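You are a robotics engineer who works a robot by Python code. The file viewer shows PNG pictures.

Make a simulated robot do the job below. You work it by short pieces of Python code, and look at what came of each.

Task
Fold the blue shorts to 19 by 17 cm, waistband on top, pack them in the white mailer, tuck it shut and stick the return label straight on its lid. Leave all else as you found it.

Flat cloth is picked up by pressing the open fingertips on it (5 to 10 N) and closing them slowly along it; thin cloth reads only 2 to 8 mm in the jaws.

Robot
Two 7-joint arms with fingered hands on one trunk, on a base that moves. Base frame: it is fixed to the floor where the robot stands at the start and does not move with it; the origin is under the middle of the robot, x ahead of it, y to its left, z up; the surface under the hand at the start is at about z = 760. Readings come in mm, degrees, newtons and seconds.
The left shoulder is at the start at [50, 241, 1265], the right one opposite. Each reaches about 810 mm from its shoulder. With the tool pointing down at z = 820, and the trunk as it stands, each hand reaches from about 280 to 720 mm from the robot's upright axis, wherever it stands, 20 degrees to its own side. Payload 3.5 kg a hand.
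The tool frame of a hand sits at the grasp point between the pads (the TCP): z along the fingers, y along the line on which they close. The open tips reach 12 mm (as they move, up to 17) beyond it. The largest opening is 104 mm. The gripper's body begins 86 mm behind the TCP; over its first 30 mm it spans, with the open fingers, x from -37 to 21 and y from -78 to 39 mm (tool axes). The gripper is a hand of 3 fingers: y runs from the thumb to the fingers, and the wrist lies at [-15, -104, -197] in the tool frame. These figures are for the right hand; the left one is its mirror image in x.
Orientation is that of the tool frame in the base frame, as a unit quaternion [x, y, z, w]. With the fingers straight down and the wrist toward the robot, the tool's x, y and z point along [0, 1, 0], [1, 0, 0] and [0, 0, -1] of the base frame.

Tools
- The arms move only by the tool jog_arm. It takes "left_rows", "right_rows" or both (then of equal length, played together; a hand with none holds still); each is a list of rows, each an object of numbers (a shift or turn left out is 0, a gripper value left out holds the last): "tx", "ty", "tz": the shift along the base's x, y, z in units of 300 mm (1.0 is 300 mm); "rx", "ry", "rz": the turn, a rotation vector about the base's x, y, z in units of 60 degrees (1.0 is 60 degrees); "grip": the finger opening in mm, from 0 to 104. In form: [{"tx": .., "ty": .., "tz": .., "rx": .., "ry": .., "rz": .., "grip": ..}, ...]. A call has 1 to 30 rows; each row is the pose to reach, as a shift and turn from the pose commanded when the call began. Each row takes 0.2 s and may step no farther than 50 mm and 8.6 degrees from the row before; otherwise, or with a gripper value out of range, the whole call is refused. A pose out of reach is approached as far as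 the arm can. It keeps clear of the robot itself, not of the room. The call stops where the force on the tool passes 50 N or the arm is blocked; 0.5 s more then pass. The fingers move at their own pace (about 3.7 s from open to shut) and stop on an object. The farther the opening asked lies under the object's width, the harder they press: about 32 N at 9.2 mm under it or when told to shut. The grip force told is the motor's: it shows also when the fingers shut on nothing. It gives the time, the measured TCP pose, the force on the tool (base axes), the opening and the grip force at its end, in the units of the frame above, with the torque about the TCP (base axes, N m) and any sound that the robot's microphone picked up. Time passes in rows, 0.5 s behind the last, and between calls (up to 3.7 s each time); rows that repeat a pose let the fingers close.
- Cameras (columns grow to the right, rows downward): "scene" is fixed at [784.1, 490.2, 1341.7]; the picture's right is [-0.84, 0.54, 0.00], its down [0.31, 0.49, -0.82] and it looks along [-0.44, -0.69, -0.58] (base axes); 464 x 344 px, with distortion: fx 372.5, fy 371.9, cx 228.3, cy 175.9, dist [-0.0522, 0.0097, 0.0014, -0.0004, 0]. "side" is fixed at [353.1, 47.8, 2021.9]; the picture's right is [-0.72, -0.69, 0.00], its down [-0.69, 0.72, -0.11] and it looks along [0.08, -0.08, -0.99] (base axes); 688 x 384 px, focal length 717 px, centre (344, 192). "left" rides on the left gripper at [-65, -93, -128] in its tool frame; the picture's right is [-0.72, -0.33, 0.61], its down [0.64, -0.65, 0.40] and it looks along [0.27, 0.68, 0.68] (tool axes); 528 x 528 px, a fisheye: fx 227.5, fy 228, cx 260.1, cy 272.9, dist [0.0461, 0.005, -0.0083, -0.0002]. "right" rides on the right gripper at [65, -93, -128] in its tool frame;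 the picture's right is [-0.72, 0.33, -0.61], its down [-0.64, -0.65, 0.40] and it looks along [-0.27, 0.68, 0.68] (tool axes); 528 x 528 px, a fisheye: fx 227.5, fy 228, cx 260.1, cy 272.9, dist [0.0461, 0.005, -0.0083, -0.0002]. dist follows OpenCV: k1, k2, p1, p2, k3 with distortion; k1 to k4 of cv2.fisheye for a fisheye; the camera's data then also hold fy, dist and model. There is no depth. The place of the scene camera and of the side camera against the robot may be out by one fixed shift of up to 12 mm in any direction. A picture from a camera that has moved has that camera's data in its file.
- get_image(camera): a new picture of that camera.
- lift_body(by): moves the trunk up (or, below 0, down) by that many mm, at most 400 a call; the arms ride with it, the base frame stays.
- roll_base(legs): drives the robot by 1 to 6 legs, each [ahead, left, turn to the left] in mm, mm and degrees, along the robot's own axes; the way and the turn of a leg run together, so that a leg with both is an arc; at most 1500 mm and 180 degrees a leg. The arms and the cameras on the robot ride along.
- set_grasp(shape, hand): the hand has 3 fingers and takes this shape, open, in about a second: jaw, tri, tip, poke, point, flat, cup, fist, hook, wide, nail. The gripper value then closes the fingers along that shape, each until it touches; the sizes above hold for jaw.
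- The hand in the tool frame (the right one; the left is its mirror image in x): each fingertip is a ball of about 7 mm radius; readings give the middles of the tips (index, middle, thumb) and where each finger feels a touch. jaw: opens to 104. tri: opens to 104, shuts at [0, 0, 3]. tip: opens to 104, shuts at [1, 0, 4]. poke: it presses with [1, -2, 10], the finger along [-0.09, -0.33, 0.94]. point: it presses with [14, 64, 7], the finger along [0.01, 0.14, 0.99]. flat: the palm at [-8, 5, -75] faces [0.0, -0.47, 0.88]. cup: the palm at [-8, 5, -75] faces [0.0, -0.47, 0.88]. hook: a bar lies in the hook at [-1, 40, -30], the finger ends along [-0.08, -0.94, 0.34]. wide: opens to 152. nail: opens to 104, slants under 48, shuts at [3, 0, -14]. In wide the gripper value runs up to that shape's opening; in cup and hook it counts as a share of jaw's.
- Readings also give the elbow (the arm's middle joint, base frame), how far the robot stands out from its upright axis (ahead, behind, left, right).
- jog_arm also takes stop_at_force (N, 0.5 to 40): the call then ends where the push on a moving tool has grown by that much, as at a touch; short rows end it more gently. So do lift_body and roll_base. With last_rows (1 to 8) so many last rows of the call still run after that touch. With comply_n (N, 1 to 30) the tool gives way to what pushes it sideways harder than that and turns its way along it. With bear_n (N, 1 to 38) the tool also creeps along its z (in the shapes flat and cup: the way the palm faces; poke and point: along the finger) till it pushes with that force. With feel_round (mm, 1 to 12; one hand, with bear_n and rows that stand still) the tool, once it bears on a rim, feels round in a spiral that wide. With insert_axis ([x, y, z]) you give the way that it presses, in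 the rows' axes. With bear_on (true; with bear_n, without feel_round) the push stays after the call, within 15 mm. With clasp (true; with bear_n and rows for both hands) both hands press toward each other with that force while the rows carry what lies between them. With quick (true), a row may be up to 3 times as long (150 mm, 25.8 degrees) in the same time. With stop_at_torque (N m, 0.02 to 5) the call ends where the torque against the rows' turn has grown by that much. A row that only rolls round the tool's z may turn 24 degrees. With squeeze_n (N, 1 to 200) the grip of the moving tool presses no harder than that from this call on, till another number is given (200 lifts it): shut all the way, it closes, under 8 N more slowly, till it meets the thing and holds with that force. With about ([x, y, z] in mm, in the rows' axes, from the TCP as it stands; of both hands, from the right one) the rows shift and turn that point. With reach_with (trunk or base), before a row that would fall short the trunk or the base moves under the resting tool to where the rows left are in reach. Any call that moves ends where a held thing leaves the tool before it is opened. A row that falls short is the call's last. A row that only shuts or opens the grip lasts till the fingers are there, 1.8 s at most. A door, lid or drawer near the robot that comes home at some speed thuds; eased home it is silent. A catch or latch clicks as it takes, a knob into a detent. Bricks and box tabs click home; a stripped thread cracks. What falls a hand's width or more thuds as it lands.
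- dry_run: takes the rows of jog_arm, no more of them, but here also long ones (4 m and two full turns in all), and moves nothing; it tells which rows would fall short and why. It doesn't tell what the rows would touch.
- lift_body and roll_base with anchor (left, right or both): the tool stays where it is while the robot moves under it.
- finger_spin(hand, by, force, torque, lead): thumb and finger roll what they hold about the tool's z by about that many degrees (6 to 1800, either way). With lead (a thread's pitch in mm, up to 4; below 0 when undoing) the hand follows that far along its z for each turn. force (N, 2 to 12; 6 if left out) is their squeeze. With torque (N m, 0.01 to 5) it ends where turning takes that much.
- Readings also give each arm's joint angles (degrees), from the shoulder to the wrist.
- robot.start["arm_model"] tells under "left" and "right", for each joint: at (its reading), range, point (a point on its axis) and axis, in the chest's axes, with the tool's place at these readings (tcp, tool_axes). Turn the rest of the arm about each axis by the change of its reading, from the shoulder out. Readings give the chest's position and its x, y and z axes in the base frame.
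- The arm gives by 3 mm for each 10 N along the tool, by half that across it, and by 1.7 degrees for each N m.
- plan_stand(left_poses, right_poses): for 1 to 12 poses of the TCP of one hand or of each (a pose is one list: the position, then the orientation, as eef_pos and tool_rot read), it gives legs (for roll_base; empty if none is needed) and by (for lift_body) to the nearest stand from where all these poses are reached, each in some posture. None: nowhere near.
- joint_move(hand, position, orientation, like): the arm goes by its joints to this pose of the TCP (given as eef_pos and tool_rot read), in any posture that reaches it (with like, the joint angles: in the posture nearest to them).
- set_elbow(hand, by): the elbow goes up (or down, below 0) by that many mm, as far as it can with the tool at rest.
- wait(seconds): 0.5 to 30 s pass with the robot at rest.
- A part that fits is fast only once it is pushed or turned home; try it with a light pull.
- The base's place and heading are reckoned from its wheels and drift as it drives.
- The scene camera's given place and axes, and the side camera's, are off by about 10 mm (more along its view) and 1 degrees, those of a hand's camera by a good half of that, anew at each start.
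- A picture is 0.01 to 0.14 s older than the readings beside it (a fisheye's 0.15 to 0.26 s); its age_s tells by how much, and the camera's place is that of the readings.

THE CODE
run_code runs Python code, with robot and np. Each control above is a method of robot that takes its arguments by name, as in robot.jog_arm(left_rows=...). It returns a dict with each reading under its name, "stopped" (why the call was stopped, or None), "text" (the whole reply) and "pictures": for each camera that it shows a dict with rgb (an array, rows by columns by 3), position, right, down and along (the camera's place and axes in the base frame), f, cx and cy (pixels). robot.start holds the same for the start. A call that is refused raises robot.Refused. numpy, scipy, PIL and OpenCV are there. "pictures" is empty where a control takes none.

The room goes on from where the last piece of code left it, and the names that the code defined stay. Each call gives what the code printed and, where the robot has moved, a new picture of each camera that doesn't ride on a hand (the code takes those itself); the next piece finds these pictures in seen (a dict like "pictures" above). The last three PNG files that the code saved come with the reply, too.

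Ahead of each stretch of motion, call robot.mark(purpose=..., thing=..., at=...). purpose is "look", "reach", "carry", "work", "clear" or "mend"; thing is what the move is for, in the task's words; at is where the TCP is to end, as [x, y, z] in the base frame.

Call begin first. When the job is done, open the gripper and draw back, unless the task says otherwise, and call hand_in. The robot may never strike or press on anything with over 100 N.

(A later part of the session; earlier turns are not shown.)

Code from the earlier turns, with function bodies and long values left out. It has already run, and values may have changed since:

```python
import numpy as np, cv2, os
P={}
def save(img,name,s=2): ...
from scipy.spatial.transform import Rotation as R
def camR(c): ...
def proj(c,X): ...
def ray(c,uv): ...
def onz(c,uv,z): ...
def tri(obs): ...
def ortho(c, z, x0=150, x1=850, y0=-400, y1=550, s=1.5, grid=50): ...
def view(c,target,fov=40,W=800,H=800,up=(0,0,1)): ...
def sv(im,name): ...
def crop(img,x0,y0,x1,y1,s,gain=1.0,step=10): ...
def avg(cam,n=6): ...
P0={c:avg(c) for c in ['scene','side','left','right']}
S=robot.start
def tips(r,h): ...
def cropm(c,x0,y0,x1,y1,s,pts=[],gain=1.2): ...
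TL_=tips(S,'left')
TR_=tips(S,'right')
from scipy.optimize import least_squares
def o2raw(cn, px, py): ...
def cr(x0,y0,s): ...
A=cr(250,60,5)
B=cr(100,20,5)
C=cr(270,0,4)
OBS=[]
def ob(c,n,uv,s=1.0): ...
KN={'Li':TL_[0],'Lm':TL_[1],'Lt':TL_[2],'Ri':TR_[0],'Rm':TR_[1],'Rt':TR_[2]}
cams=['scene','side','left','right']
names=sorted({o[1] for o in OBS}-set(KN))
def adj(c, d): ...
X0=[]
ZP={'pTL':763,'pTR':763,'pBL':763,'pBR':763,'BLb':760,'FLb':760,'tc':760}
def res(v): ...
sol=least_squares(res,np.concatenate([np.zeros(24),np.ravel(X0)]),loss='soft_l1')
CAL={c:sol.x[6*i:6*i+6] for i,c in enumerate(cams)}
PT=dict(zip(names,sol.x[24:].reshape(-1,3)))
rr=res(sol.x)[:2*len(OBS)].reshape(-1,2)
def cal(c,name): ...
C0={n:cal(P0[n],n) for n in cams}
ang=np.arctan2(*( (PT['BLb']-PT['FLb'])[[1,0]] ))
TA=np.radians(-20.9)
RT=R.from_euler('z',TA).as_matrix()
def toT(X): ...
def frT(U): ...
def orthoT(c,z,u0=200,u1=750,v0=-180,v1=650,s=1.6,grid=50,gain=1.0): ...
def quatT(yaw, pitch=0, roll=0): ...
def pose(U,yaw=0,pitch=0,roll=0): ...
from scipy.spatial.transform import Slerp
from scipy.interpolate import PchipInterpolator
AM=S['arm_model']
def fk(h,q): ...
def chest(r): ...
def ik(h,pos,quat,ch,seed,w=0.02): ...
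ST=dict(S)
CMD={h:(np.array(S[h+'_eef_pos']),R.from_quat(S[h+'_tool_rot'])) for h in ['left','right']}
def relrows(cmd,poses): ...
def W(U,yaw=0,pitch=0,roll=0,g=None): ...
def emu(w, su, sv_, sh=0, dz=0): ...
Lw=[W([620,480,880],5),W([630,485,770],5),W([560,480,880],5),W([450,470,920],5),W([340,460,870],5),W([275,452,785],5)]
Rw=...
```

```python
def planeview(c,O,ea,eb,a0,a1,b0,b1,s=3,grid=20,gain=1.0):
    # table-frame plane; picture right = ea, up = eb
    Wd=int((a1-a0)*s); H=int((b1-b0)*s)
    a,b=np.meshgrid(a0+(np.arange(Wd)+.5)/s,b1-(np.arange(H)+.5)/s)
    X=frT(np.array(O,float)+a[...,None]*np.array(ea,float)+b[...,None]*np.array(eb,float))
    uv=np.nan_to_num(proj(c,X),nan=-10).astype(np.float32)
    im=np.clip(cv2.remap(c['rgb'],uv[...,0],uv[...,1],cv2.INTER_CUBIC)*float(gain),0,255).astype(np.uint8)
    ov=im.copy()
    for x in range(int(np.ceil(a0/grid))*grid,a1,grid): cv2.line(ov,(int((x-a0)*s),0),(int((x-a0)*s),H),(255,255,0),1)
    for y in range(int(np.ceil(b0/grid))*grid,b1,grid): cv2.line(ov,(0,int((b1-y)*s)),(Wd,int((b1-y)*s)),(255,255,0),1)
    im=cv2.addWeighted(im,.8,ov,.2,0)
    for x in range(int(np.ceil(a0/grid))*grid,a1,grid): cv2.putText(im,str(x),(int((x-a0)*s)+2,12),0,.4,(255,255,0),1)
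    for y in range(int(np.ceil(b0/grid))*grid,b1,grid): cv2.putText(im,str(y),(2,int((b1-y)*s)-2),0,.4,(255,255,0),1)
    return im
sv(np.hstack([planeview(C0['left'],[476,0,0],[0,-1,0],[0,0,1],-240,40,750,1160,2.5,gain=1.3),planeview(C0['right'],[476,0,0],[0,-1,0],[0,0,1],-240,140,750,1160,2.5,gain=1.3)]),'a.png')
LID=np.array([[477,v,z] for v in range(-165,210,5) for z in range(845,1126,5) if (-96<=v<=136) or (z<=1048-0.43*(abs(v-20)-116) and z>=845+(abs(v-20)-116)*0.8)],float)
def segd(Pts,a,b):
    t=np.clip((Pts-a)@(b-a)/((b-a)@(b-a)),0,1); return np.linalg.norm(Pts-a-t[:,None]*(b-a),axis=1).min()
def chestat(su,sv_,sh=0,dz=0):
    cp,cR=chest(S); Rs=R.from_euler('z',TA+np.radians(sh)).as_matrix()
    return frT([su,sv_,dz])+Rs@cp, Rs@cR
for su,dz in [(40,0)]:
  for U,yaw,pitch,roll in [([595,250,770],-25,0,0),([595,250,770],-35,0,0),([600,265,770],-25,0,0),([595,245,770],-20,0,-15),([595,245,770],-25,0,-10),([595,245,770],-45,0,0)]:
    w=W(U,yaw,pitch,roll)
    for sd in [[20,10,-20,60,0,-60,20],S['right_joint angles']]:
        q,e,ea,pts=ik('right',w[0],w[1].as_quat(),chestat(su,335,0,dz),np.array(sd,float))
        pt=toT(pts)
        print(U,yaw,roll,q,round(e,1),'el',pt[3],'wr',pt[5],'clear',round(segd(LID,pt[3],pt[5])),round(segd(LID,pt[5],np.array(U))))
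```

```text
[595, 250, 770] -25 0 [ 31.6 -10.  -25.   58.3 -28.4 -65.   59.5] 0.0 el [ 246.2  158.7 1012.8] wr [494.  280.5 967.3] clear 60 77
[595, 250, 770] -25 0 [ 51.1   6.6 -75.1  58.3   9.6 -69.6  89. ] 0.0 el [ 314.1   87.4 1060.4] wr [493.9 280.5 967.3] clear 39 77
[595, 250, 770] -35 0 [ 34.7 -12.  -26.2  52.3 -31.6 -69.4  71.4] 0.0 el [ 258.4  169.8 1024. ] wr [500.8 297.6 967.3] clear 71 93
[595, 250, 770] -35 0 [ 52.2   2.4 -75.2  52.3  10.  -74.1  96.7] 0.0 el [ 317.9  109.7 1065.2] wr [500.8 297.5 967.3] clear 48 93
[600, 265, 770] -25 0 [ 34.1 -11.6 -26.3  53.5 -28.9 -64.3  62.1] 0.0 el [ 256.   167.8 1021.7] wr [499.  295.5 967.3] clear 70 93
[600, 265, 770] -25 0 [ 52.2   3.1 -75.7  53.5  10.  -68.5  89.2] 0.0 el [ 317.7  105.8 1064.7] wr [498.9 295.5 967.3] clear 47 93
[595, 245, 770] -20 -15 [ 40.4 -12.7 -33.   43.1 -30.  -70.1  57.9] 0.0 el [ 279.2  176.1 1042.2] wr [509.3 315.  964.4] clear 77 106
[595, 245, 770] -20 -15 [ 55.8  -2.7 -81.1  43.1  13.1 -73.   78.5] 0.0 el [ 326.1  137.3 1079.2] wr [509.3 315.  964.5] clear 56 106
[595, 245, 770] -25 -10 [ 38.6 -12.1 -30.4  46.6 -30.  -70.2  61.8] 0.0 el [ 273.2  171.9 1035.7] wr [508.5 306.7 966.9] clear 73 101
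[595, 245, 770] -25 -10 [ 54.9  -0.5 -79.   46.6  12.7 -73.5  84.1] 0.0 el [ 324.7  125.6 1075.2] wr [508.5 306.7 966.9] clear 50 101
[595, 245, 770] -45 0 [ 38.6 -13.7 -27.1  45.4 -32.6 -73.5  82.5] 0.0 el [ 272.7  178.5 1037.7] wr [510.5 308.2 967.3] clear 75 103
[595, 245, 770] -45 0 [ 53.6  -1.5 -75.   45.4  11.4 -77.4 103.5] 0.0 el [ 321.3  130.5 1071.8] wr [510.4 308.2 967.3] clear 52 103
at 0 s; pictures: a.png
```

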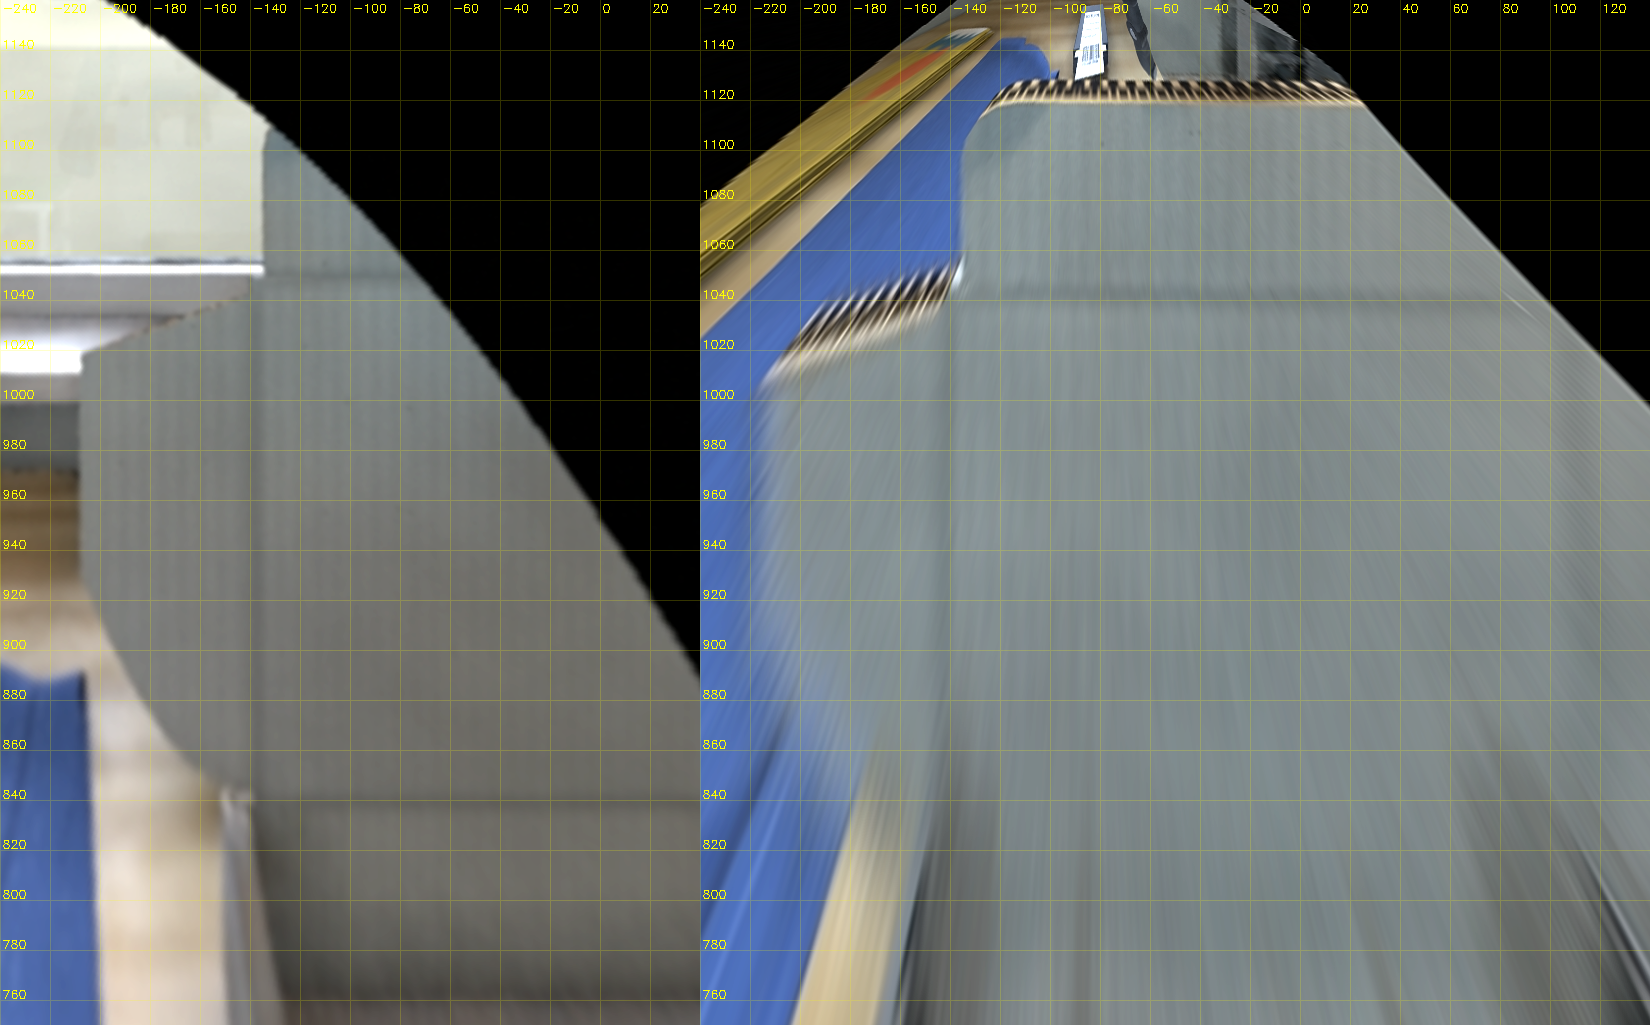

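```python
def show(r):
    global ST
    ST=dict(r)
    print('t',r['clock'],'stopped:',r['stopped'],'base',r['robot x, y, heading'],'chest',r['chest position'])
    for h in ['left','right']:
        Rm=RT.T@R.from_quat(r[h+'_tool_rot']).as_matrix()
        print(h,'T',toT(r[h+'_eef_pos']),'y',np.round(Rm[:,1],2).tolist(),'z',np.round(Rm[:,2],2).tolist(),'F',toT(r[h+'_force']),'gap',r[h+'_finger_gap'],'gf',r[h+'_gripper_force'],'el',toT(r[h+'_elbow']))
        print('    q',r[h+'_joint angles'],'tips',r[h+'_fingertips'])
    known=set(S.keys())
    for k in r:
        if k not in known: print('  *',k,r[k])
def sync(h=None):
    for k in ([h] if h else ['left','right']): CMD[k]=(np.array(ST[k+'_eef_pos'],float),R.from_quat(ST[k+'_tool_rot']))
robot.mark(purpose='reach',thing='blue shorts',at=list(map(float,frT([615,370,800]))))
r=robot.roll_base(legs=[[90,130,0],[44,166,-21.1]])
show(r); sync()
print(toT(r['robot x, y, heading'][:2]+[0]))
```

```text
t 2.8 stopped: None base [165.8, 286.2, -21.8] chest [191.6, 273.6, 1266.2]
left T [427.2 486.7 984. ] y [1.0, -0.02, 0.0] z [0.0, 0.0, -1.0] F [-0.   0.6  0.4] gap 103.7 gf 0.0 el [171.2 611.3 973. ]
    q [12.3, 11.3, -20.6, 142.7, -0.9, -111.2, 23.0] tips [[-6.2, 58.1, 3.3], [10.8, 59.2, 4.2], [-0.1, -59.0, 1.9]]
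right T [ 593.   161.9 1056.2] y [1.0, -0.02, -0.0] z [-0.0, -0.0, -1.0] F [-0.9  0.5  0.5] gap 103.7 gf 0.1 el [ 338.3  -73.1 1167. ]
    q [69.9, 34.7, -59.5, 105.8, 41.3, -90.5, 56.7] tips [[6.6, 57.8, 3.3], [-11.3, 59.1, 3.9], [0.0, -59.1, 1.9]]
[ 52.8 326.5   0. ]
at 3 s; pictures: scene, side
```

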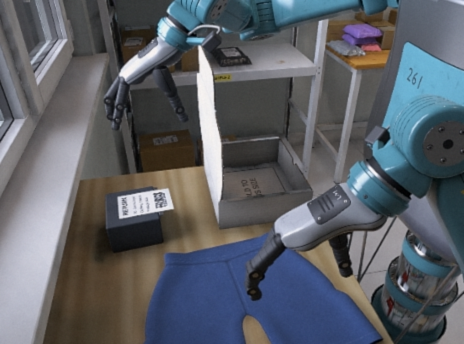

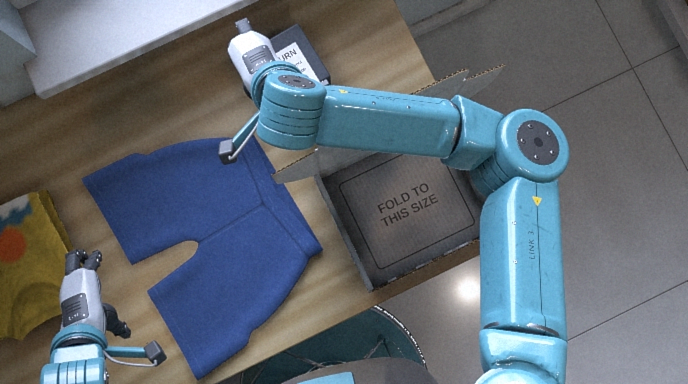

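```python
def pic(n,k=3): return cal(avg(n,k),n)
def mark_o(im,U,u1,v1,s,col=(255,0,0)):
    cv2.drawMarker(im,(int((v1-U[1])*s),int((u1-U[0])*s)),col,cv2.MARKER_CROSS,12,1)
C1={n:pic(n) for n in cams}
ims=[]
for n in ['left','right']:
    im=orthoT(C1[n],767,220,700,100,600,1.8,gain=1.2)
    for k in ['wf','wn','crotch','junc','hfo','hfi','hni','hno']: mark_o(im,toT(PT[k]),700,600,1.8)
    ims.append(im)
sv(np.hstack(ims),'a.png')
sv(crop(C1['scene']['rgb'],130,200,420,344,5,1.3),'b.png')
```

```text
at 3 s; pictures: a.png, b.png
```

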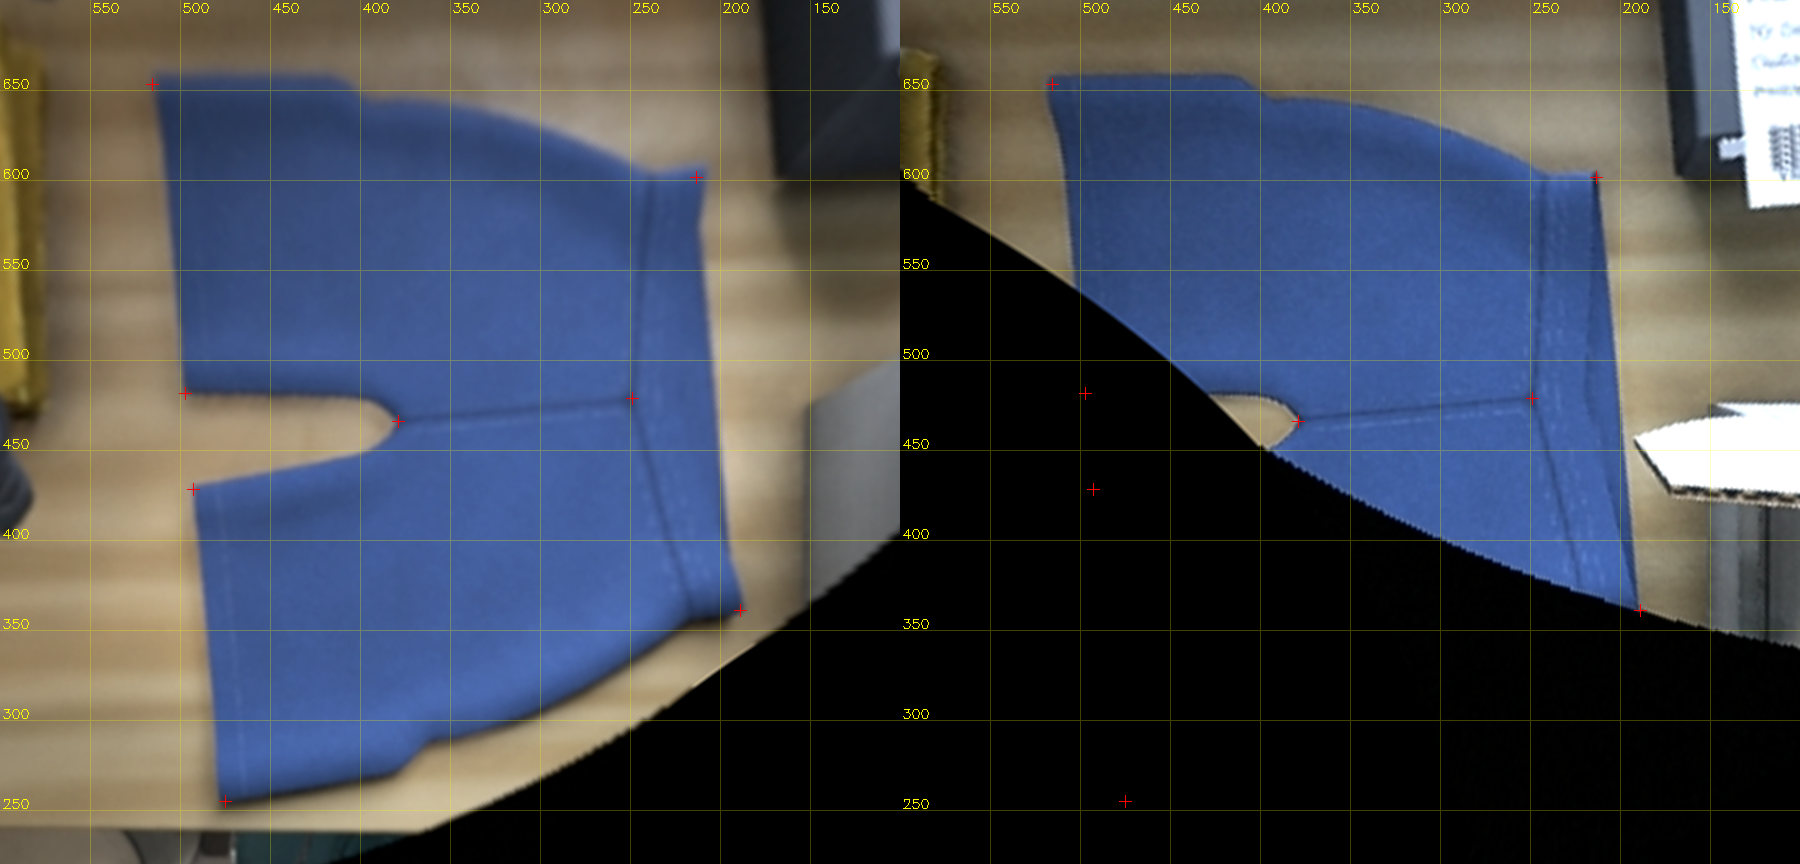

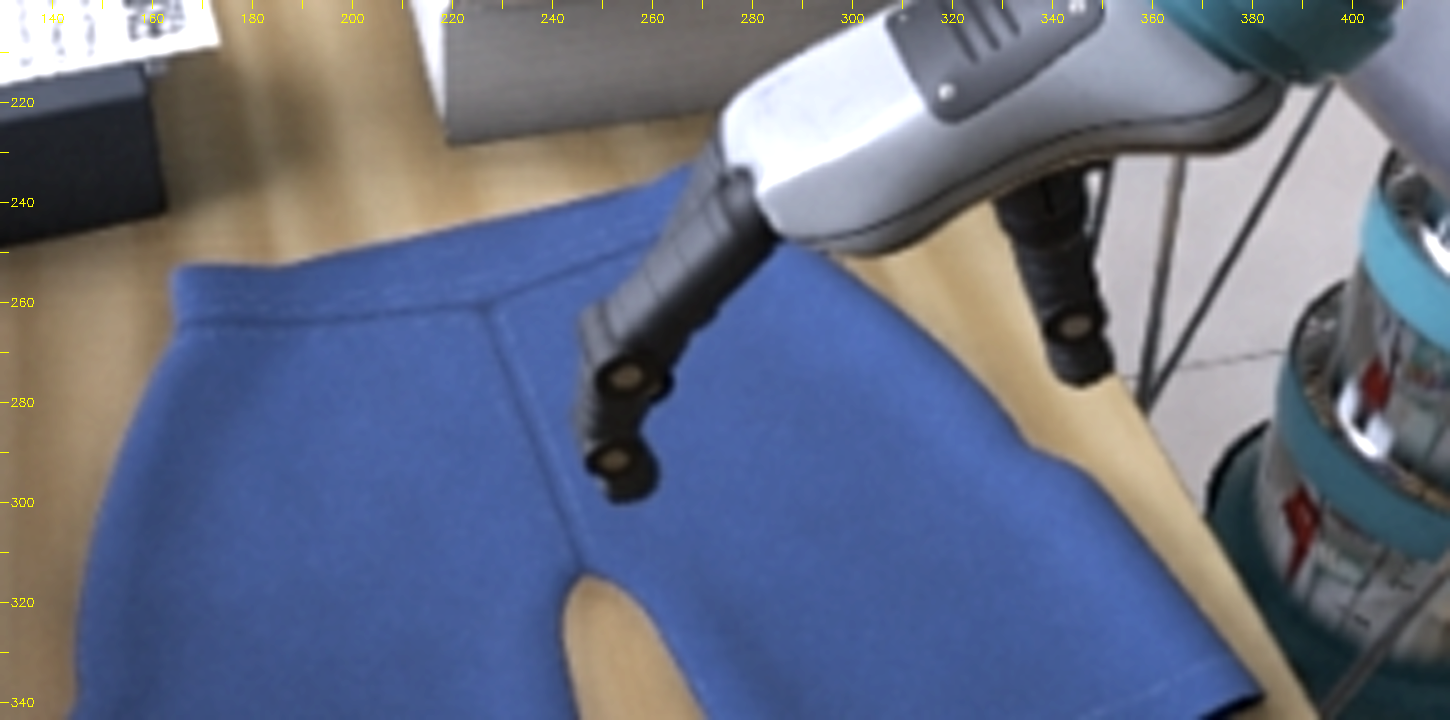

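```python
def gen(paths,speed=170.,rspeed=33.,nmin=2,n=None,ease=True):
    # paths: {hand:[(pos,Rot,grip),...]} same number of waypoints; smooth interpolation from CMD
    hs=list(paths); K=len(paths[hs[0]])
    full={h:[(CMD[h][0],CMD[h][1],None)]+list(paths[h]) for h in hs}
    d=[max(max(np.linalg.norm(full[h][i+1][0]-full[h][i][0])/speed,np.degrees((full[h][i+1][1]*full[h][i][1].inv()).magnitude())/rspeed,1e-3) for h in hs) for i in range(K)]
    T=np.concatenate([[0],np.cumsum(d)]); N=n or max(nmin,int(np.ceil(T[-1]/.2)))
    while True:
        s=np.arange(1,N+1)/N
        if ease and N>3: s=s-0.35*np.sin(2*np.pi*s)/(2*np.pi)*1.0
        s=np.clip(s,0,1)*T[-1]; out={}; ok=True
        for h in hs:
            pos=PchipInterpolator(T,np.array([w[0] for w in full[h]]))(s)
            rot=Slerp(T,R.concatenate([w[1] for w in full[h]]))(s)
            gs=[]
            for t in s:
                i=min(K,int(np.searchsorted(T,t-1e-9))); i=max(i,1)
                g=None
                for j in range(1,i+1):
                    if full[h][j][2] is not None: g=full[h][j][2]
                gs.append(g)
            out[h]=[(pos[i],rot[i],gs[i]) for i in range(N)]
            pp=np.vstack([CMD[h][0],pos]); rr=R.concatenate([CMD[h][1],rot])
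            if np.linalg.norm(np.diff(pp,axis=0),axis=1).max()>48 or np.degrees((rr[1:]*rr[:-1].inv()).magnitude()).max()>8.2: ok=False
        if ok: return out
        N+=1
def play(out,dry=False,quiet=False,**kw):
    args={h+'_rows':relrows(CMD[h],out[h]) for h in out}
    if dry:
        t=robot.dry_run(**args)['text'].split('\n'); print('rows',len(list(out.values())[0]),[x for x in t if 'fingertips' not in x]); return
    r=robot.jog_arm(**args,**kw)
    global ST
    if quiet: ST=dict(r)
    else: show(r)
    for h in out:
        p,ro,_=out[h][-1]
        e=np.linalg.norm(np.array(r[h+'_eef_pos'])-p)
        if r['stopped'] or kw.get('bear_n') or kw.get('comply_n') or e>8: 
            sync(h); print('  synced',h,round(e,1))
        else: CMD[h]=(np.array(p),ro)
    return r
def move(left=None,right=None,speed=170.,rspeed=33.,n=None,hold=0,dry=False,ease=True,**kw):
    paths={h:p for h,p in (('left',left),('right',right)) if p}
    out=gen(paths,speed,rspeed,n=n,ease=ease)
    for h in out: out[h]+= [out[h][-1]]*hold
    return play(out,dry,**kw)
def sim(h,poses,q=None,every=1):
    q=np.array(ST[h+'_joint angles']) if q is None else q
    for i,(p,ro,g) in enumerate(poses):
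        q,e,ea,pts=ik(h,p,ro.as_quat(),chest(ST),q); pt=toT(pts)
        if i%every==0 or i==len(poses)-1: print(toT(p),q,round(e,1),'el',pt[3],'wr',pt[5],'clear',round(segd(LID,pt[3],pt[5])),round(segd(LID,pt[5],toT(p))))
    return q
o=gen({'right':[W([590,280,1030],-20),W([595,290,900],-30),W([595,250,790],-30)]})
sim('right',o['right'])
```

```text
[ 591.9  188.1 1055.4] [ 70.7  29.7 -61.1 104.4  38.5 -94.3  61.7] 0.0 el [ 351.7  -48.6 1165.3] wr [ 486.8  180.3 1252.7] clear 102 84
[ 590.7  215.8 1052.7] [ 71.4  24.4 -62.8 102.1  35.6 -97.7  66.7] 0.0 el [ 362.9  -22.1 1163.2] wr [ 485.3  214.1 1250. ] clear 97 104
[ 589.6  244.5 1047.4] [  71.8   18.5  -64.7   98.7   32.6 -100.9   71.8] 0.0 el [ 372.1    7.7 1160.9] wr [ 484.3  249.9 1244.7] clear 92 121
[ 589.1  269.4 1039. ] [  71.8   12.9  -66.3   94.4   29.6 -103.5   77. ] 0.0 el [ 377.4   36.9 1158.1] wr [ 484.6  283.3 1236.3] clear 86 129
[ 590.4  281.  1027. ] [  71.2    9.4  -67.4   90.5   27.2 -105.    81.3] 0.0 el [ 378.2   55.7 1153.8] wr [ 487.3  303.5 1224.3] clear 81 133
[592.5 285.4 998.1] [  68.9    7.8  -69.3   87.    24.6 -103.1   84.3] 0.0 el [ 373.8   64.5 1141.6] wr [ 490.6  313.  1195.4] clear 73 130
[594.1 288.5 954.6] [ 65.5   6.1 -71.7  81.9  21.2 -99.4  87.9] 0.0 el [ 365.8   74.  1124.1] wr [ 493.8  321.3 1151.9] clear 71 125
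[594.9 289.9 911.3] [ 62.3   4.1 -73.8  75.8  18.2 -95.2  91.2] 0.0 el [ 357.1   84.9 1108.3] wr [ 496.4  327.6 1108.6] clear 79 123
[595.1 288.  878. ] [ 59.9   3.2 -75.3  71.3  16.3 -91.   92.9] 0.0 el [ 349.9   90.1 1097.1] wr [ 497.1  327.1 1075.3] clear 82 121
[595.2 280.1 850. ] [ 57.9   3.5 -76.5  68.2  14.9 -86.8  93.6] 0.0 el [ 343.6   89.  1087.9] wr [ 497.2  319.3 1047.3] clear 65 114
[595.3 270.1 826.7] [ 56.2   4.  -77.3  65.7  13.9 -83.1  94.2] 0.0 el [ 338.2   86.1 1080.5] wr [ 497.3  309.3 1024. ] clear 52 104
[595.2 259.9 807.3] [ 54.9   4.6 -78.   63.5  13.1 -79.9  94.6] 0.0 el [ 333.6   83.2 1074.7] wr [ 497.2  299.1 1004.5] clear 42 95
[595. 250. 790.] [ 53.7   5.1 -78.5  61.4  12.4 -76.9  95. ] 0.0 el [ 329.5   80.7 1069.7] wr [497.  289.2 987.3] clear 37 86
at 3 s; pictures: none, as the robot has not moved
```

```python
robot.mark(purpose='reach',thing='blue shorts',at=list(map(float,frT([630,485,770]))))
Lp=[W([560,500,910],0,g=56),W([630,492,830],0)]
Rp=[W([590,255,1040],-15,g=56),W([592,285,990],-28)]
move(Lp,Rp,dry=True)
r=move(Lp,Rp)
```

```text
rows 8 ['every row is in reach']
t 4.9 stopped: None base [166.1, 286.7, -21.8] chest [191.1, 273.7, 1266.6]
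left T [630.  491.9 830.4] y [1.0, -0.01, 0.0] z [0.0, 0.0, -1.0] F [-0.4 -0.   0.7] gap 54.4 gf 0.0 el [ 266.9  615.7 1014. ]
    q [32.8, 12.9, -28.1, 78.4, 7.2, -64.5, 27.3] tips [[-6.3, 34.8, 2.8], [11.0, 35.1, 4.3], [0.6, -35.7, 3.1]]
right T [591.9 285.1 990.6] y [0.88, -0.47, 0.0] z [0.0, 0.0, -1.0] F [-0.5  0.4  0.2] gap 54.4 gf 0.1 el [ 376.2   68.7 1148. ]
    q [70.6, 7.0, -72.7, 84.7, 26.5, -103.5, 90.1] tips [[6.0, 35.1, 4.0], [-10.9, 35.4, 3.3], [0.2, -35.4, 2.6]]
  * left joints allow a turn about the tool's z of [80.0, -80.0]
  * right joints allow a turn about the tool's z of [60.0, -150.0]
at 5 s; pictures: scene, side
```

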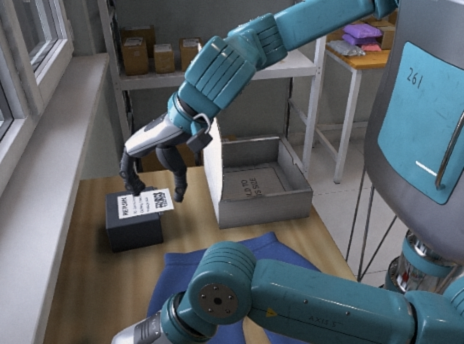

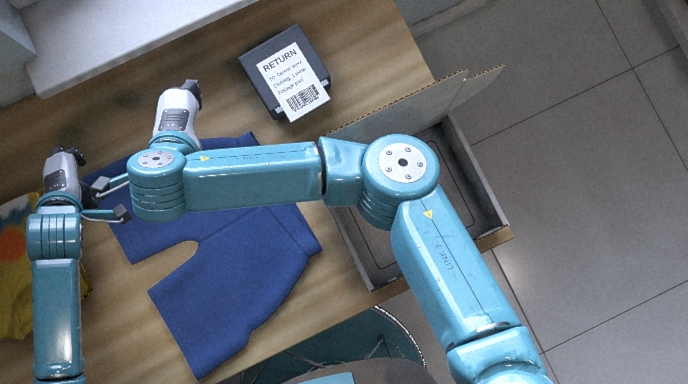

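```python
def swivel(h,q,pose_,dz):
    cp,cR=chest(ST); lo,hi=np.array(AM[h]['range']).T
    p=cR.T@(pose_[0]-cp); Rt=cR.T@pose_[1].as_matrix(); z0=(cR@fk(h,q)[2][3]+cp)[2]
    def f(x):
        a,b,pts,_=fk(h,x); return np.concatenate([a-p,200*R.from_matrix(b@Rt.T).as_rotvec(),[.3*((cR@pts[3]+cp)[2]-z0-dz)]])
    return least_squares(f,q,bounds=(lo,hi)).x
for dz in [-100,-130,-145]:
    q=swivel('right',np.array(ST['right_joint angles']),CMD['right'],dz); print(dz,q)
    o=gen({'right':[W([594,270,870],-28),W([592,250,770],-28)]})
    sim('right',o['right'],q,every=2)
```

```text
-100 [  40.3  -19.8  -25.5   84.7  -31.8 -101.4   46. ]
[592.6 282.9 967.9] [ 38.4 -19.  -25.7  83.3 -31.6 -98.4  47.4] 0.0 el [ 275.7  190.2 1045. ] wr [ 493.3  318.6 1165.2] clear 137 123
[593.7 274.5 900.4] [ 33.5 -16.3 -26.1  77.9 -31.1 -88.7  52. ] 0.0 el [ 258.6  177.4 1026.6] wr [ 494.4  310.2 1097.7] clear 104 107
[593.6 261.1 820.4] [ 30.6 -13.7 -26.1  67.4 -31.1 -76.   58.4] 0.0 el [ 247.9  164.3 1015.1] wr [ 494.3  296.9 1017.7] clear 73 92
[592. 250. 770.] [ 30.5 -12.4 -26.   58.1 -31.7 -67.2  63.4] 0.0 el [ 248.   158.  1013.2] wr [492.7 285.7 967.3] clear 64 81
-130 [  39.5  -19.5  -25.8   85.8  -31.7 -101.1   46. ]
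[592.6 282.9 967.9] [ 38.4 -19.  -25.7  83.3 -31.5 -98.4  47.4] 0.0 el [ 275.7  190.2 1045. ] wr [ 493.3  318.6 1165.2] clear 137 123
[593.7 274.5 900.4] [ 33.5 -16.3 -26.1  77.9 -31.1 -88.7  52. ] 0.0 el [ 258.6  177.4 1026.6] wr [ 494.4  310.2 1097.7] clear 104 107
[593.6 261.1 820.4] [ 30.6 -13.7 -26.1  67.4 -31.1 -76.   58.4] 0.0 el [ 247.9  164.3 1015.1] wr [ 494.3  296.9 1017.7] clear 73 92
[592. 250. 770.] [ 30.5 -12.4 -26.   58.1 -31.7 -67.2  63.4] 0.0 el [ 248.   158.  1013.2] wr [492.7 285.7 967.3] clear 64 81
-145 [  39.1  -19.4  -25.9   86.3  -31.7 -101.    46. ]
[592.6 282.9 967.9] [ 38.4 -19.  -25.7  83.3 -31.5 -98.5  47.4] 0.0 el [ 275.7  190.2 1045. ] wr [ 493.3  318.6 1165.2] clear 137 123
[593.7 274.5 900.4] [ 33.5 -16.3 -26.1  77.9 -31.1 -88.7  52. ] 0.0 el [ 258.6  177.4 1026.6] wr [ 494.4  310.2 1097.7] clear 104 107
[593.6 261.1 820.4] [ 30.6 -13.7 -26.1  67.4 -31.1 -76.   58.4] 0.0 el [ 247.9  164.2 1015.1] wr [ 494.3  296.9 1017.7] clear 73 92
[592. 250. 770.] [ 30.5 -12.4 -26.1  58.1 -31.7 -67.2  63.4] 0.0 el [ 248.   158.  1013.2] wr [492.7 285.7 967.3] clear 64 81
at 5 s; pictures: none, as the robot has not moved
```

```python
robot.mark(purpose='reach',thing='blue shorts',at=list(map(float,frT([592,250,770]))))
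r=robot.set_elbow(hand='right',by=-95); show(r)
o=gen({'right':[W([593,268,860],-28),W([592,250,770],-28)]})
sim('right',o['right'],every=2)
```

```text
t 6.5 stopped: None base [166.1, 286.6, -21.8] chest [191.5, 273.3, 1266.2]
left T [629.8 491.7 830.1] y [1.0, -0.01, 0.0] z [0.0, 0.0, -1.0] F [-0.2 -0.3  0.2] gap 54.4 gf 0.0 el [ 266.9  615.7 1014. ]
    q [32.6, 12.9, -28.1, 78.6, 7.2, -64.5, 27.3] tips [[-6.3, 34.8, 2.8], [11.0, 35.1, 4.3], [0.6, -35.7, 3.1]]
right T [592.1 284.8 989.9] y [0.89, -0.47, 0.0] z [0.0, 0.0, -1.0] F [-0.8  0.9 -0.3] gap 54.4 gf 0.1 el [ 304.7  158.1 1057. ]
    q [45.1, -11.9, -35.0, 84.8, -19.4, -105.7, 54.9] tips [[6.0, 35.1, 4.0], [-10.9, 35.4, 3.3], [0.1, -35.8, 3.0]]
[592.4 282.8 967.9] [  43.1  -11.2  -35.5   83.6  -19.7 -102.8   56.3] 0.0 el [ 298.2  154.6 1049.2] wr [ 493.   318.6 1165.2] clear 125 123
[592.9 274.2 900.5] [ 38.   -8.9 -36.6  78.4 -20.1 -93.   60.4] 0.0 el [ 279.3  143.3 1029.8] wr [ 493.6  309.9 1097.7] clear 95 107
[592.8 260.9 820.5] [ 34.5  -7.1 -37.5  67.9 -21.  -79.8  65.9] 0.0 el [ 265.2  134.8 1017.6] wr [ 493.5  296.6 1017.7] clear 65 92
[592. 250. 770.] [ 34.   -6.8 -38.   58.4 -22.  -70.5  70.2] 0.0 el [ 262.8  133.7 1015.8] wr [492.7 285.7 967.3] clear 59 81
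at 6 s; pictures: scene, side
```

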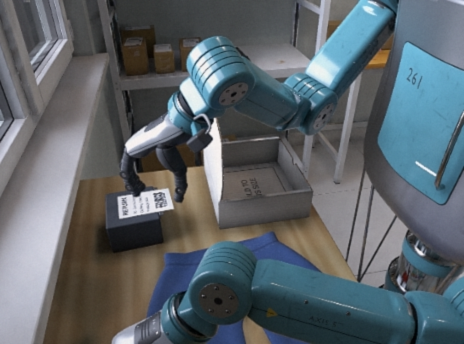

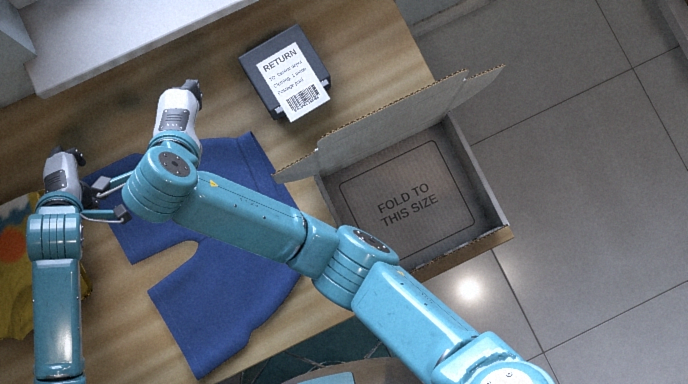

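```python
Lp=[W([640,490,815],0,-2),W([645,488,792],0,-3)]
Rp=[W([594,268,870],-28,-2),W([593,246,792],-28,-3)]
move(Lp,Rp,dry=True,speed=130)
r=move(Lp,Rp,speed=130)
def look(names=('left','right'),s=1.7,gain=1.3,fn='h.png'):
    global CC
    CC={n:pic(n,2) for n in cams}
    save(np.clip(np.hstack([CC[n]['rgb'] for n in names])*float(gain),0,255).astype(np.uint8),fn,s)
look()
sv(crop(CC['side']['rgb'],60,60,400,300,4,1.2),'a.png')
```

```text
rows 8 ['every row is in reach']
t 8.5 stopped: None base [166.1, 286.7, -21.8] chest [191.4, 273.6, 1266.4]
left T [644.8 487.7 792.5] y [1.0, 0.0, -0.05] z [-0.05, 0.0, -1.0] F [0.  0.  0.6] gap 54.4 gf 0.1 el [ 291.2  602.5 1029. ]
    q [38.4, 10.8, -32.5, 63.1, 9.7, -57.5, 28.5] tips [[-6.3, 34.8, 2.8], [11.0, 35.1, 4.3], [0.6, -35.7, 3.1]]
right T [592.6 245.9 791.6] y [0.88, -0.47, -0.05] z [-0.04, 0.03, -1.0] F [-0.6 -0.2 -0.1] gap 54.4 gf 0.1 el [ 288.9   98.5 1030. ]
    q [40.6, 0.8, -50.9, 63.4, -5.4, -77.2, 75.3] tips [[6.0, 35.1, 4.0], [-10.9, 35.4, 3.3], [0.1, -35.8, 3.0]]
  * left joints allow a turn about the tool's z of [60.0, -60.0]
  * right joints allow a turn about the tool's z of [40.0, -110.0]
at 9 s; pictures: scene, side, h.png, a.png
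```

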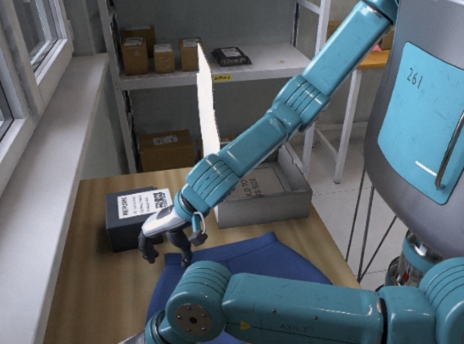

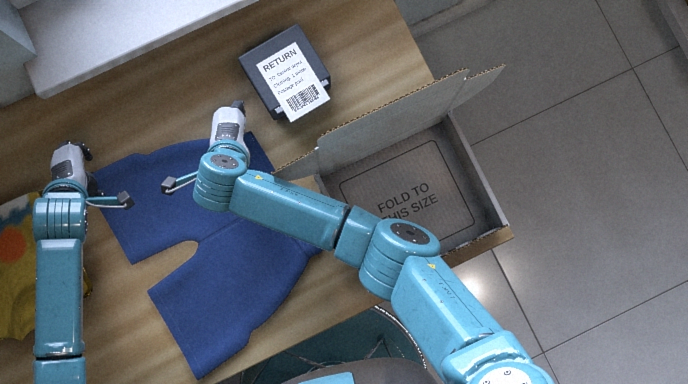

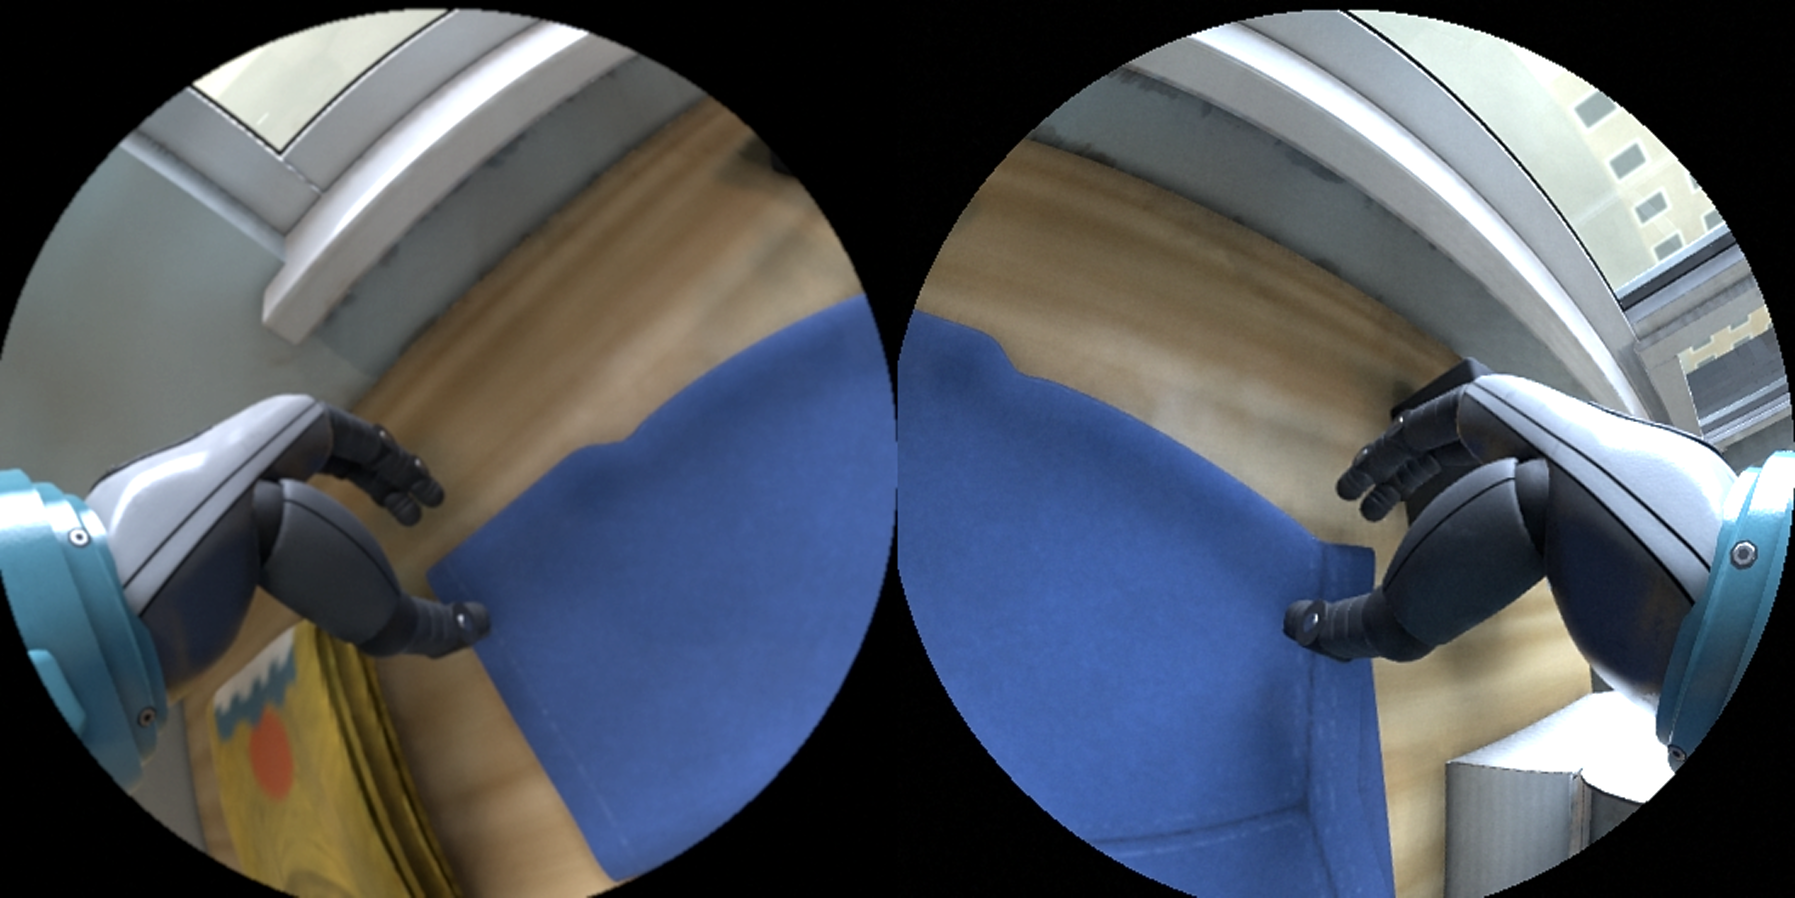

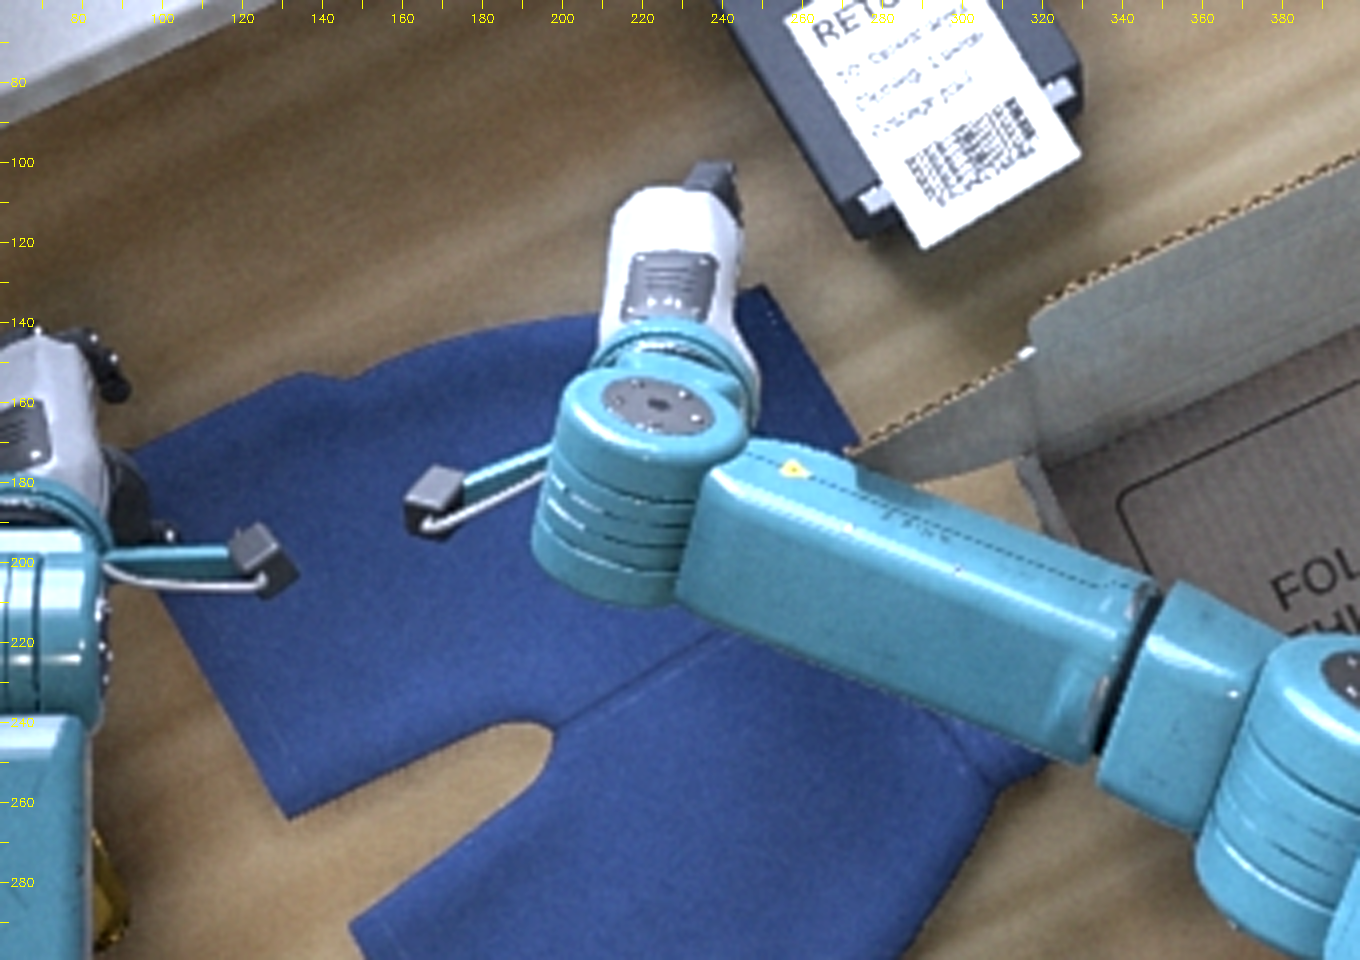

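```python
sim('right',[W([593,246,792],-28,-3),W([593,246,774],-28,-3),W([569,259,774],-28,-3),W([555,262,820],-25,-3),W([520,260,860],-15,0),W([470,255,875],0,0),W([420,248,850],15,0),W([385,240,800],25,0)])
ims=[]
for n in ['left','right']:
    im=orthoT(CC[n],767,520,720,170,560,2.2,gain=1.2)
    for t in tips(ST,n): mark_o(im,toT(t),720,560,2.2)
    ims.append(im)
sv(np.vstack(ims),'a.png')
```

```text
[593. 246. 792.] [ 40.9   0.6 -50.9  63.1  -5.2 -77.3  75. ] 0.0 el [ 289.8   99.3 1031.3] wr [502.9 276.8 994.5] clear 39 76
[593. 246. 774.] [ 40.7  -0.5 -51.4  58.6  -5.9 -73.6  76.2] 0.0 el [ 289.   104.9 1031.1] wr [502.9 276.8 976.5] clear 40 76
[569. 259. 774.] [ 37.5   0.  -52.7  64.6  -7.7 -77.5  77.9] 0.0 el [ 275.3  103.  1020.4] wr [478.9 289.8 976.5] clear 61 81
[555. 262. 820.] [ 36.7   3.6 -52.6  78.9  -5.6 -86.7  73.6] 0.0 el [ 271.9   84.2 1017.1] wr [ 463.4  288.1 1022.5] clear 67 76
[520. 260. 860.] [ 33.8  10.9 -55.5  98.   -4.5 -92.   67.6] 0.0 el [ 256.7   46.9 1009.6] wr [ 415.2  272.5 1057.3] clear 97 60
[470. 255. 875.] [ 30.7  20.2 -58.3 113.8   1.1 -90.4  59.7] 0.0 el [ 236.7   -0.2 1009. ] wr [ 365.5  239.9 1072.3] clear 129 52
[420. 248. 850.] [ 26.3  29.8 -62.9 120.9   3.6 -79.3  53.5] 0.0 el [ 207.7  -46.4 1014.1] wr [ 323.   206.4 1047.3] clear 157 84
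[385. 240. 800.] [ 22.1  35.6 -67.7 118.1   1.7 -64.8  49.8] 0.0 el [ 182.7  -72.4 1019.1] wr [296.7 182.2 997.3] clear 180 126
at 9 s; pictures: a.png
```

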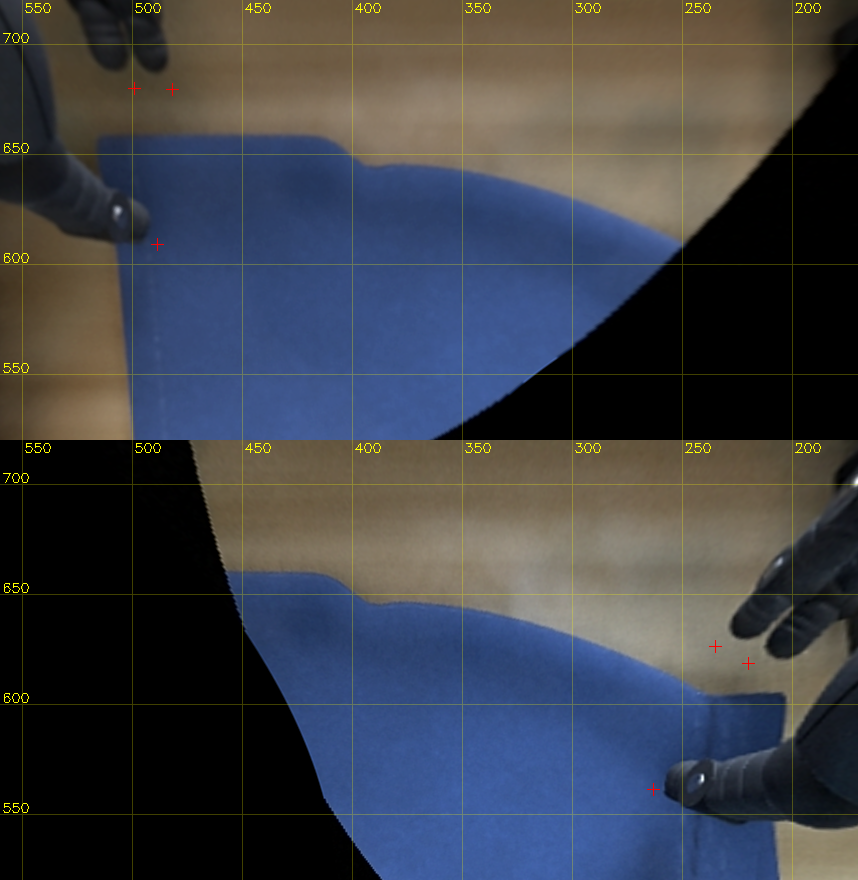

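```python
o=gen({'left':[W([644,485,779],0,-3)],'right':[W([590,250,779],-28,-3)]},n=2)
for h in o: o[h]+=[o[h][-1]]*4
r=play(o,bear_n=7)
look()
```

```text
t 10.1 stopped: None base [166.1, 286.7, -21.8] chest [189.9, 274.1, 1266.5]
left T [644.2 484.7 773.4] y [1.0, 0.0, -0.04] z [-0.04, -0.0, -1.0] F [-0.8  1.3  6.2] gap 54.8 gf 0.1 el [ 290.9  594.9 1027. ]
    q [38.2, 9.4, -32.8, 58.5, 8.4, -52.9, 29.0] tips [[-5.7, 34.1, 3.3], [11.0, 35.1, 4.3], [0.2, -36.1, 2.6]]
right T [590.  250.3 773.5] y [0.88, -0.47, -0.04] z [-0.03, 0.02, -1.0] F [-2.9 -2.   7.8] gap 54.7 gf 0.0 el [ 285.6  106.9 1029. ]
    q [40.1, -0.9, -51.6, 58.9, -7.4, -73.5, 77.3] tips [[6.0, 35.1, 4.0], [-11.5, 34.0, 4.3], [0.1, -35.8, 3.0]]
  * left_mean force [-0.21, 0.77, 5.5]
  * left_touch [[-9.8, 35.7, 12.3], [8.4, 34.6, 11.6], None]
  * right_mean force [-1.69, -0.75, 6.07]
  * right_touch [[9.3, 36.8, 12.5], [-9.5, 34.2, 11.8], None]
  * left joints allow a turn about the tool's z of [50.0, -50.0]
  * right joints allow a turn about the tool's z of [30.0, -100.0]
  synced left 5.6
  synced right 5.5
at 10 s; pictures: scene, side, h.png
```

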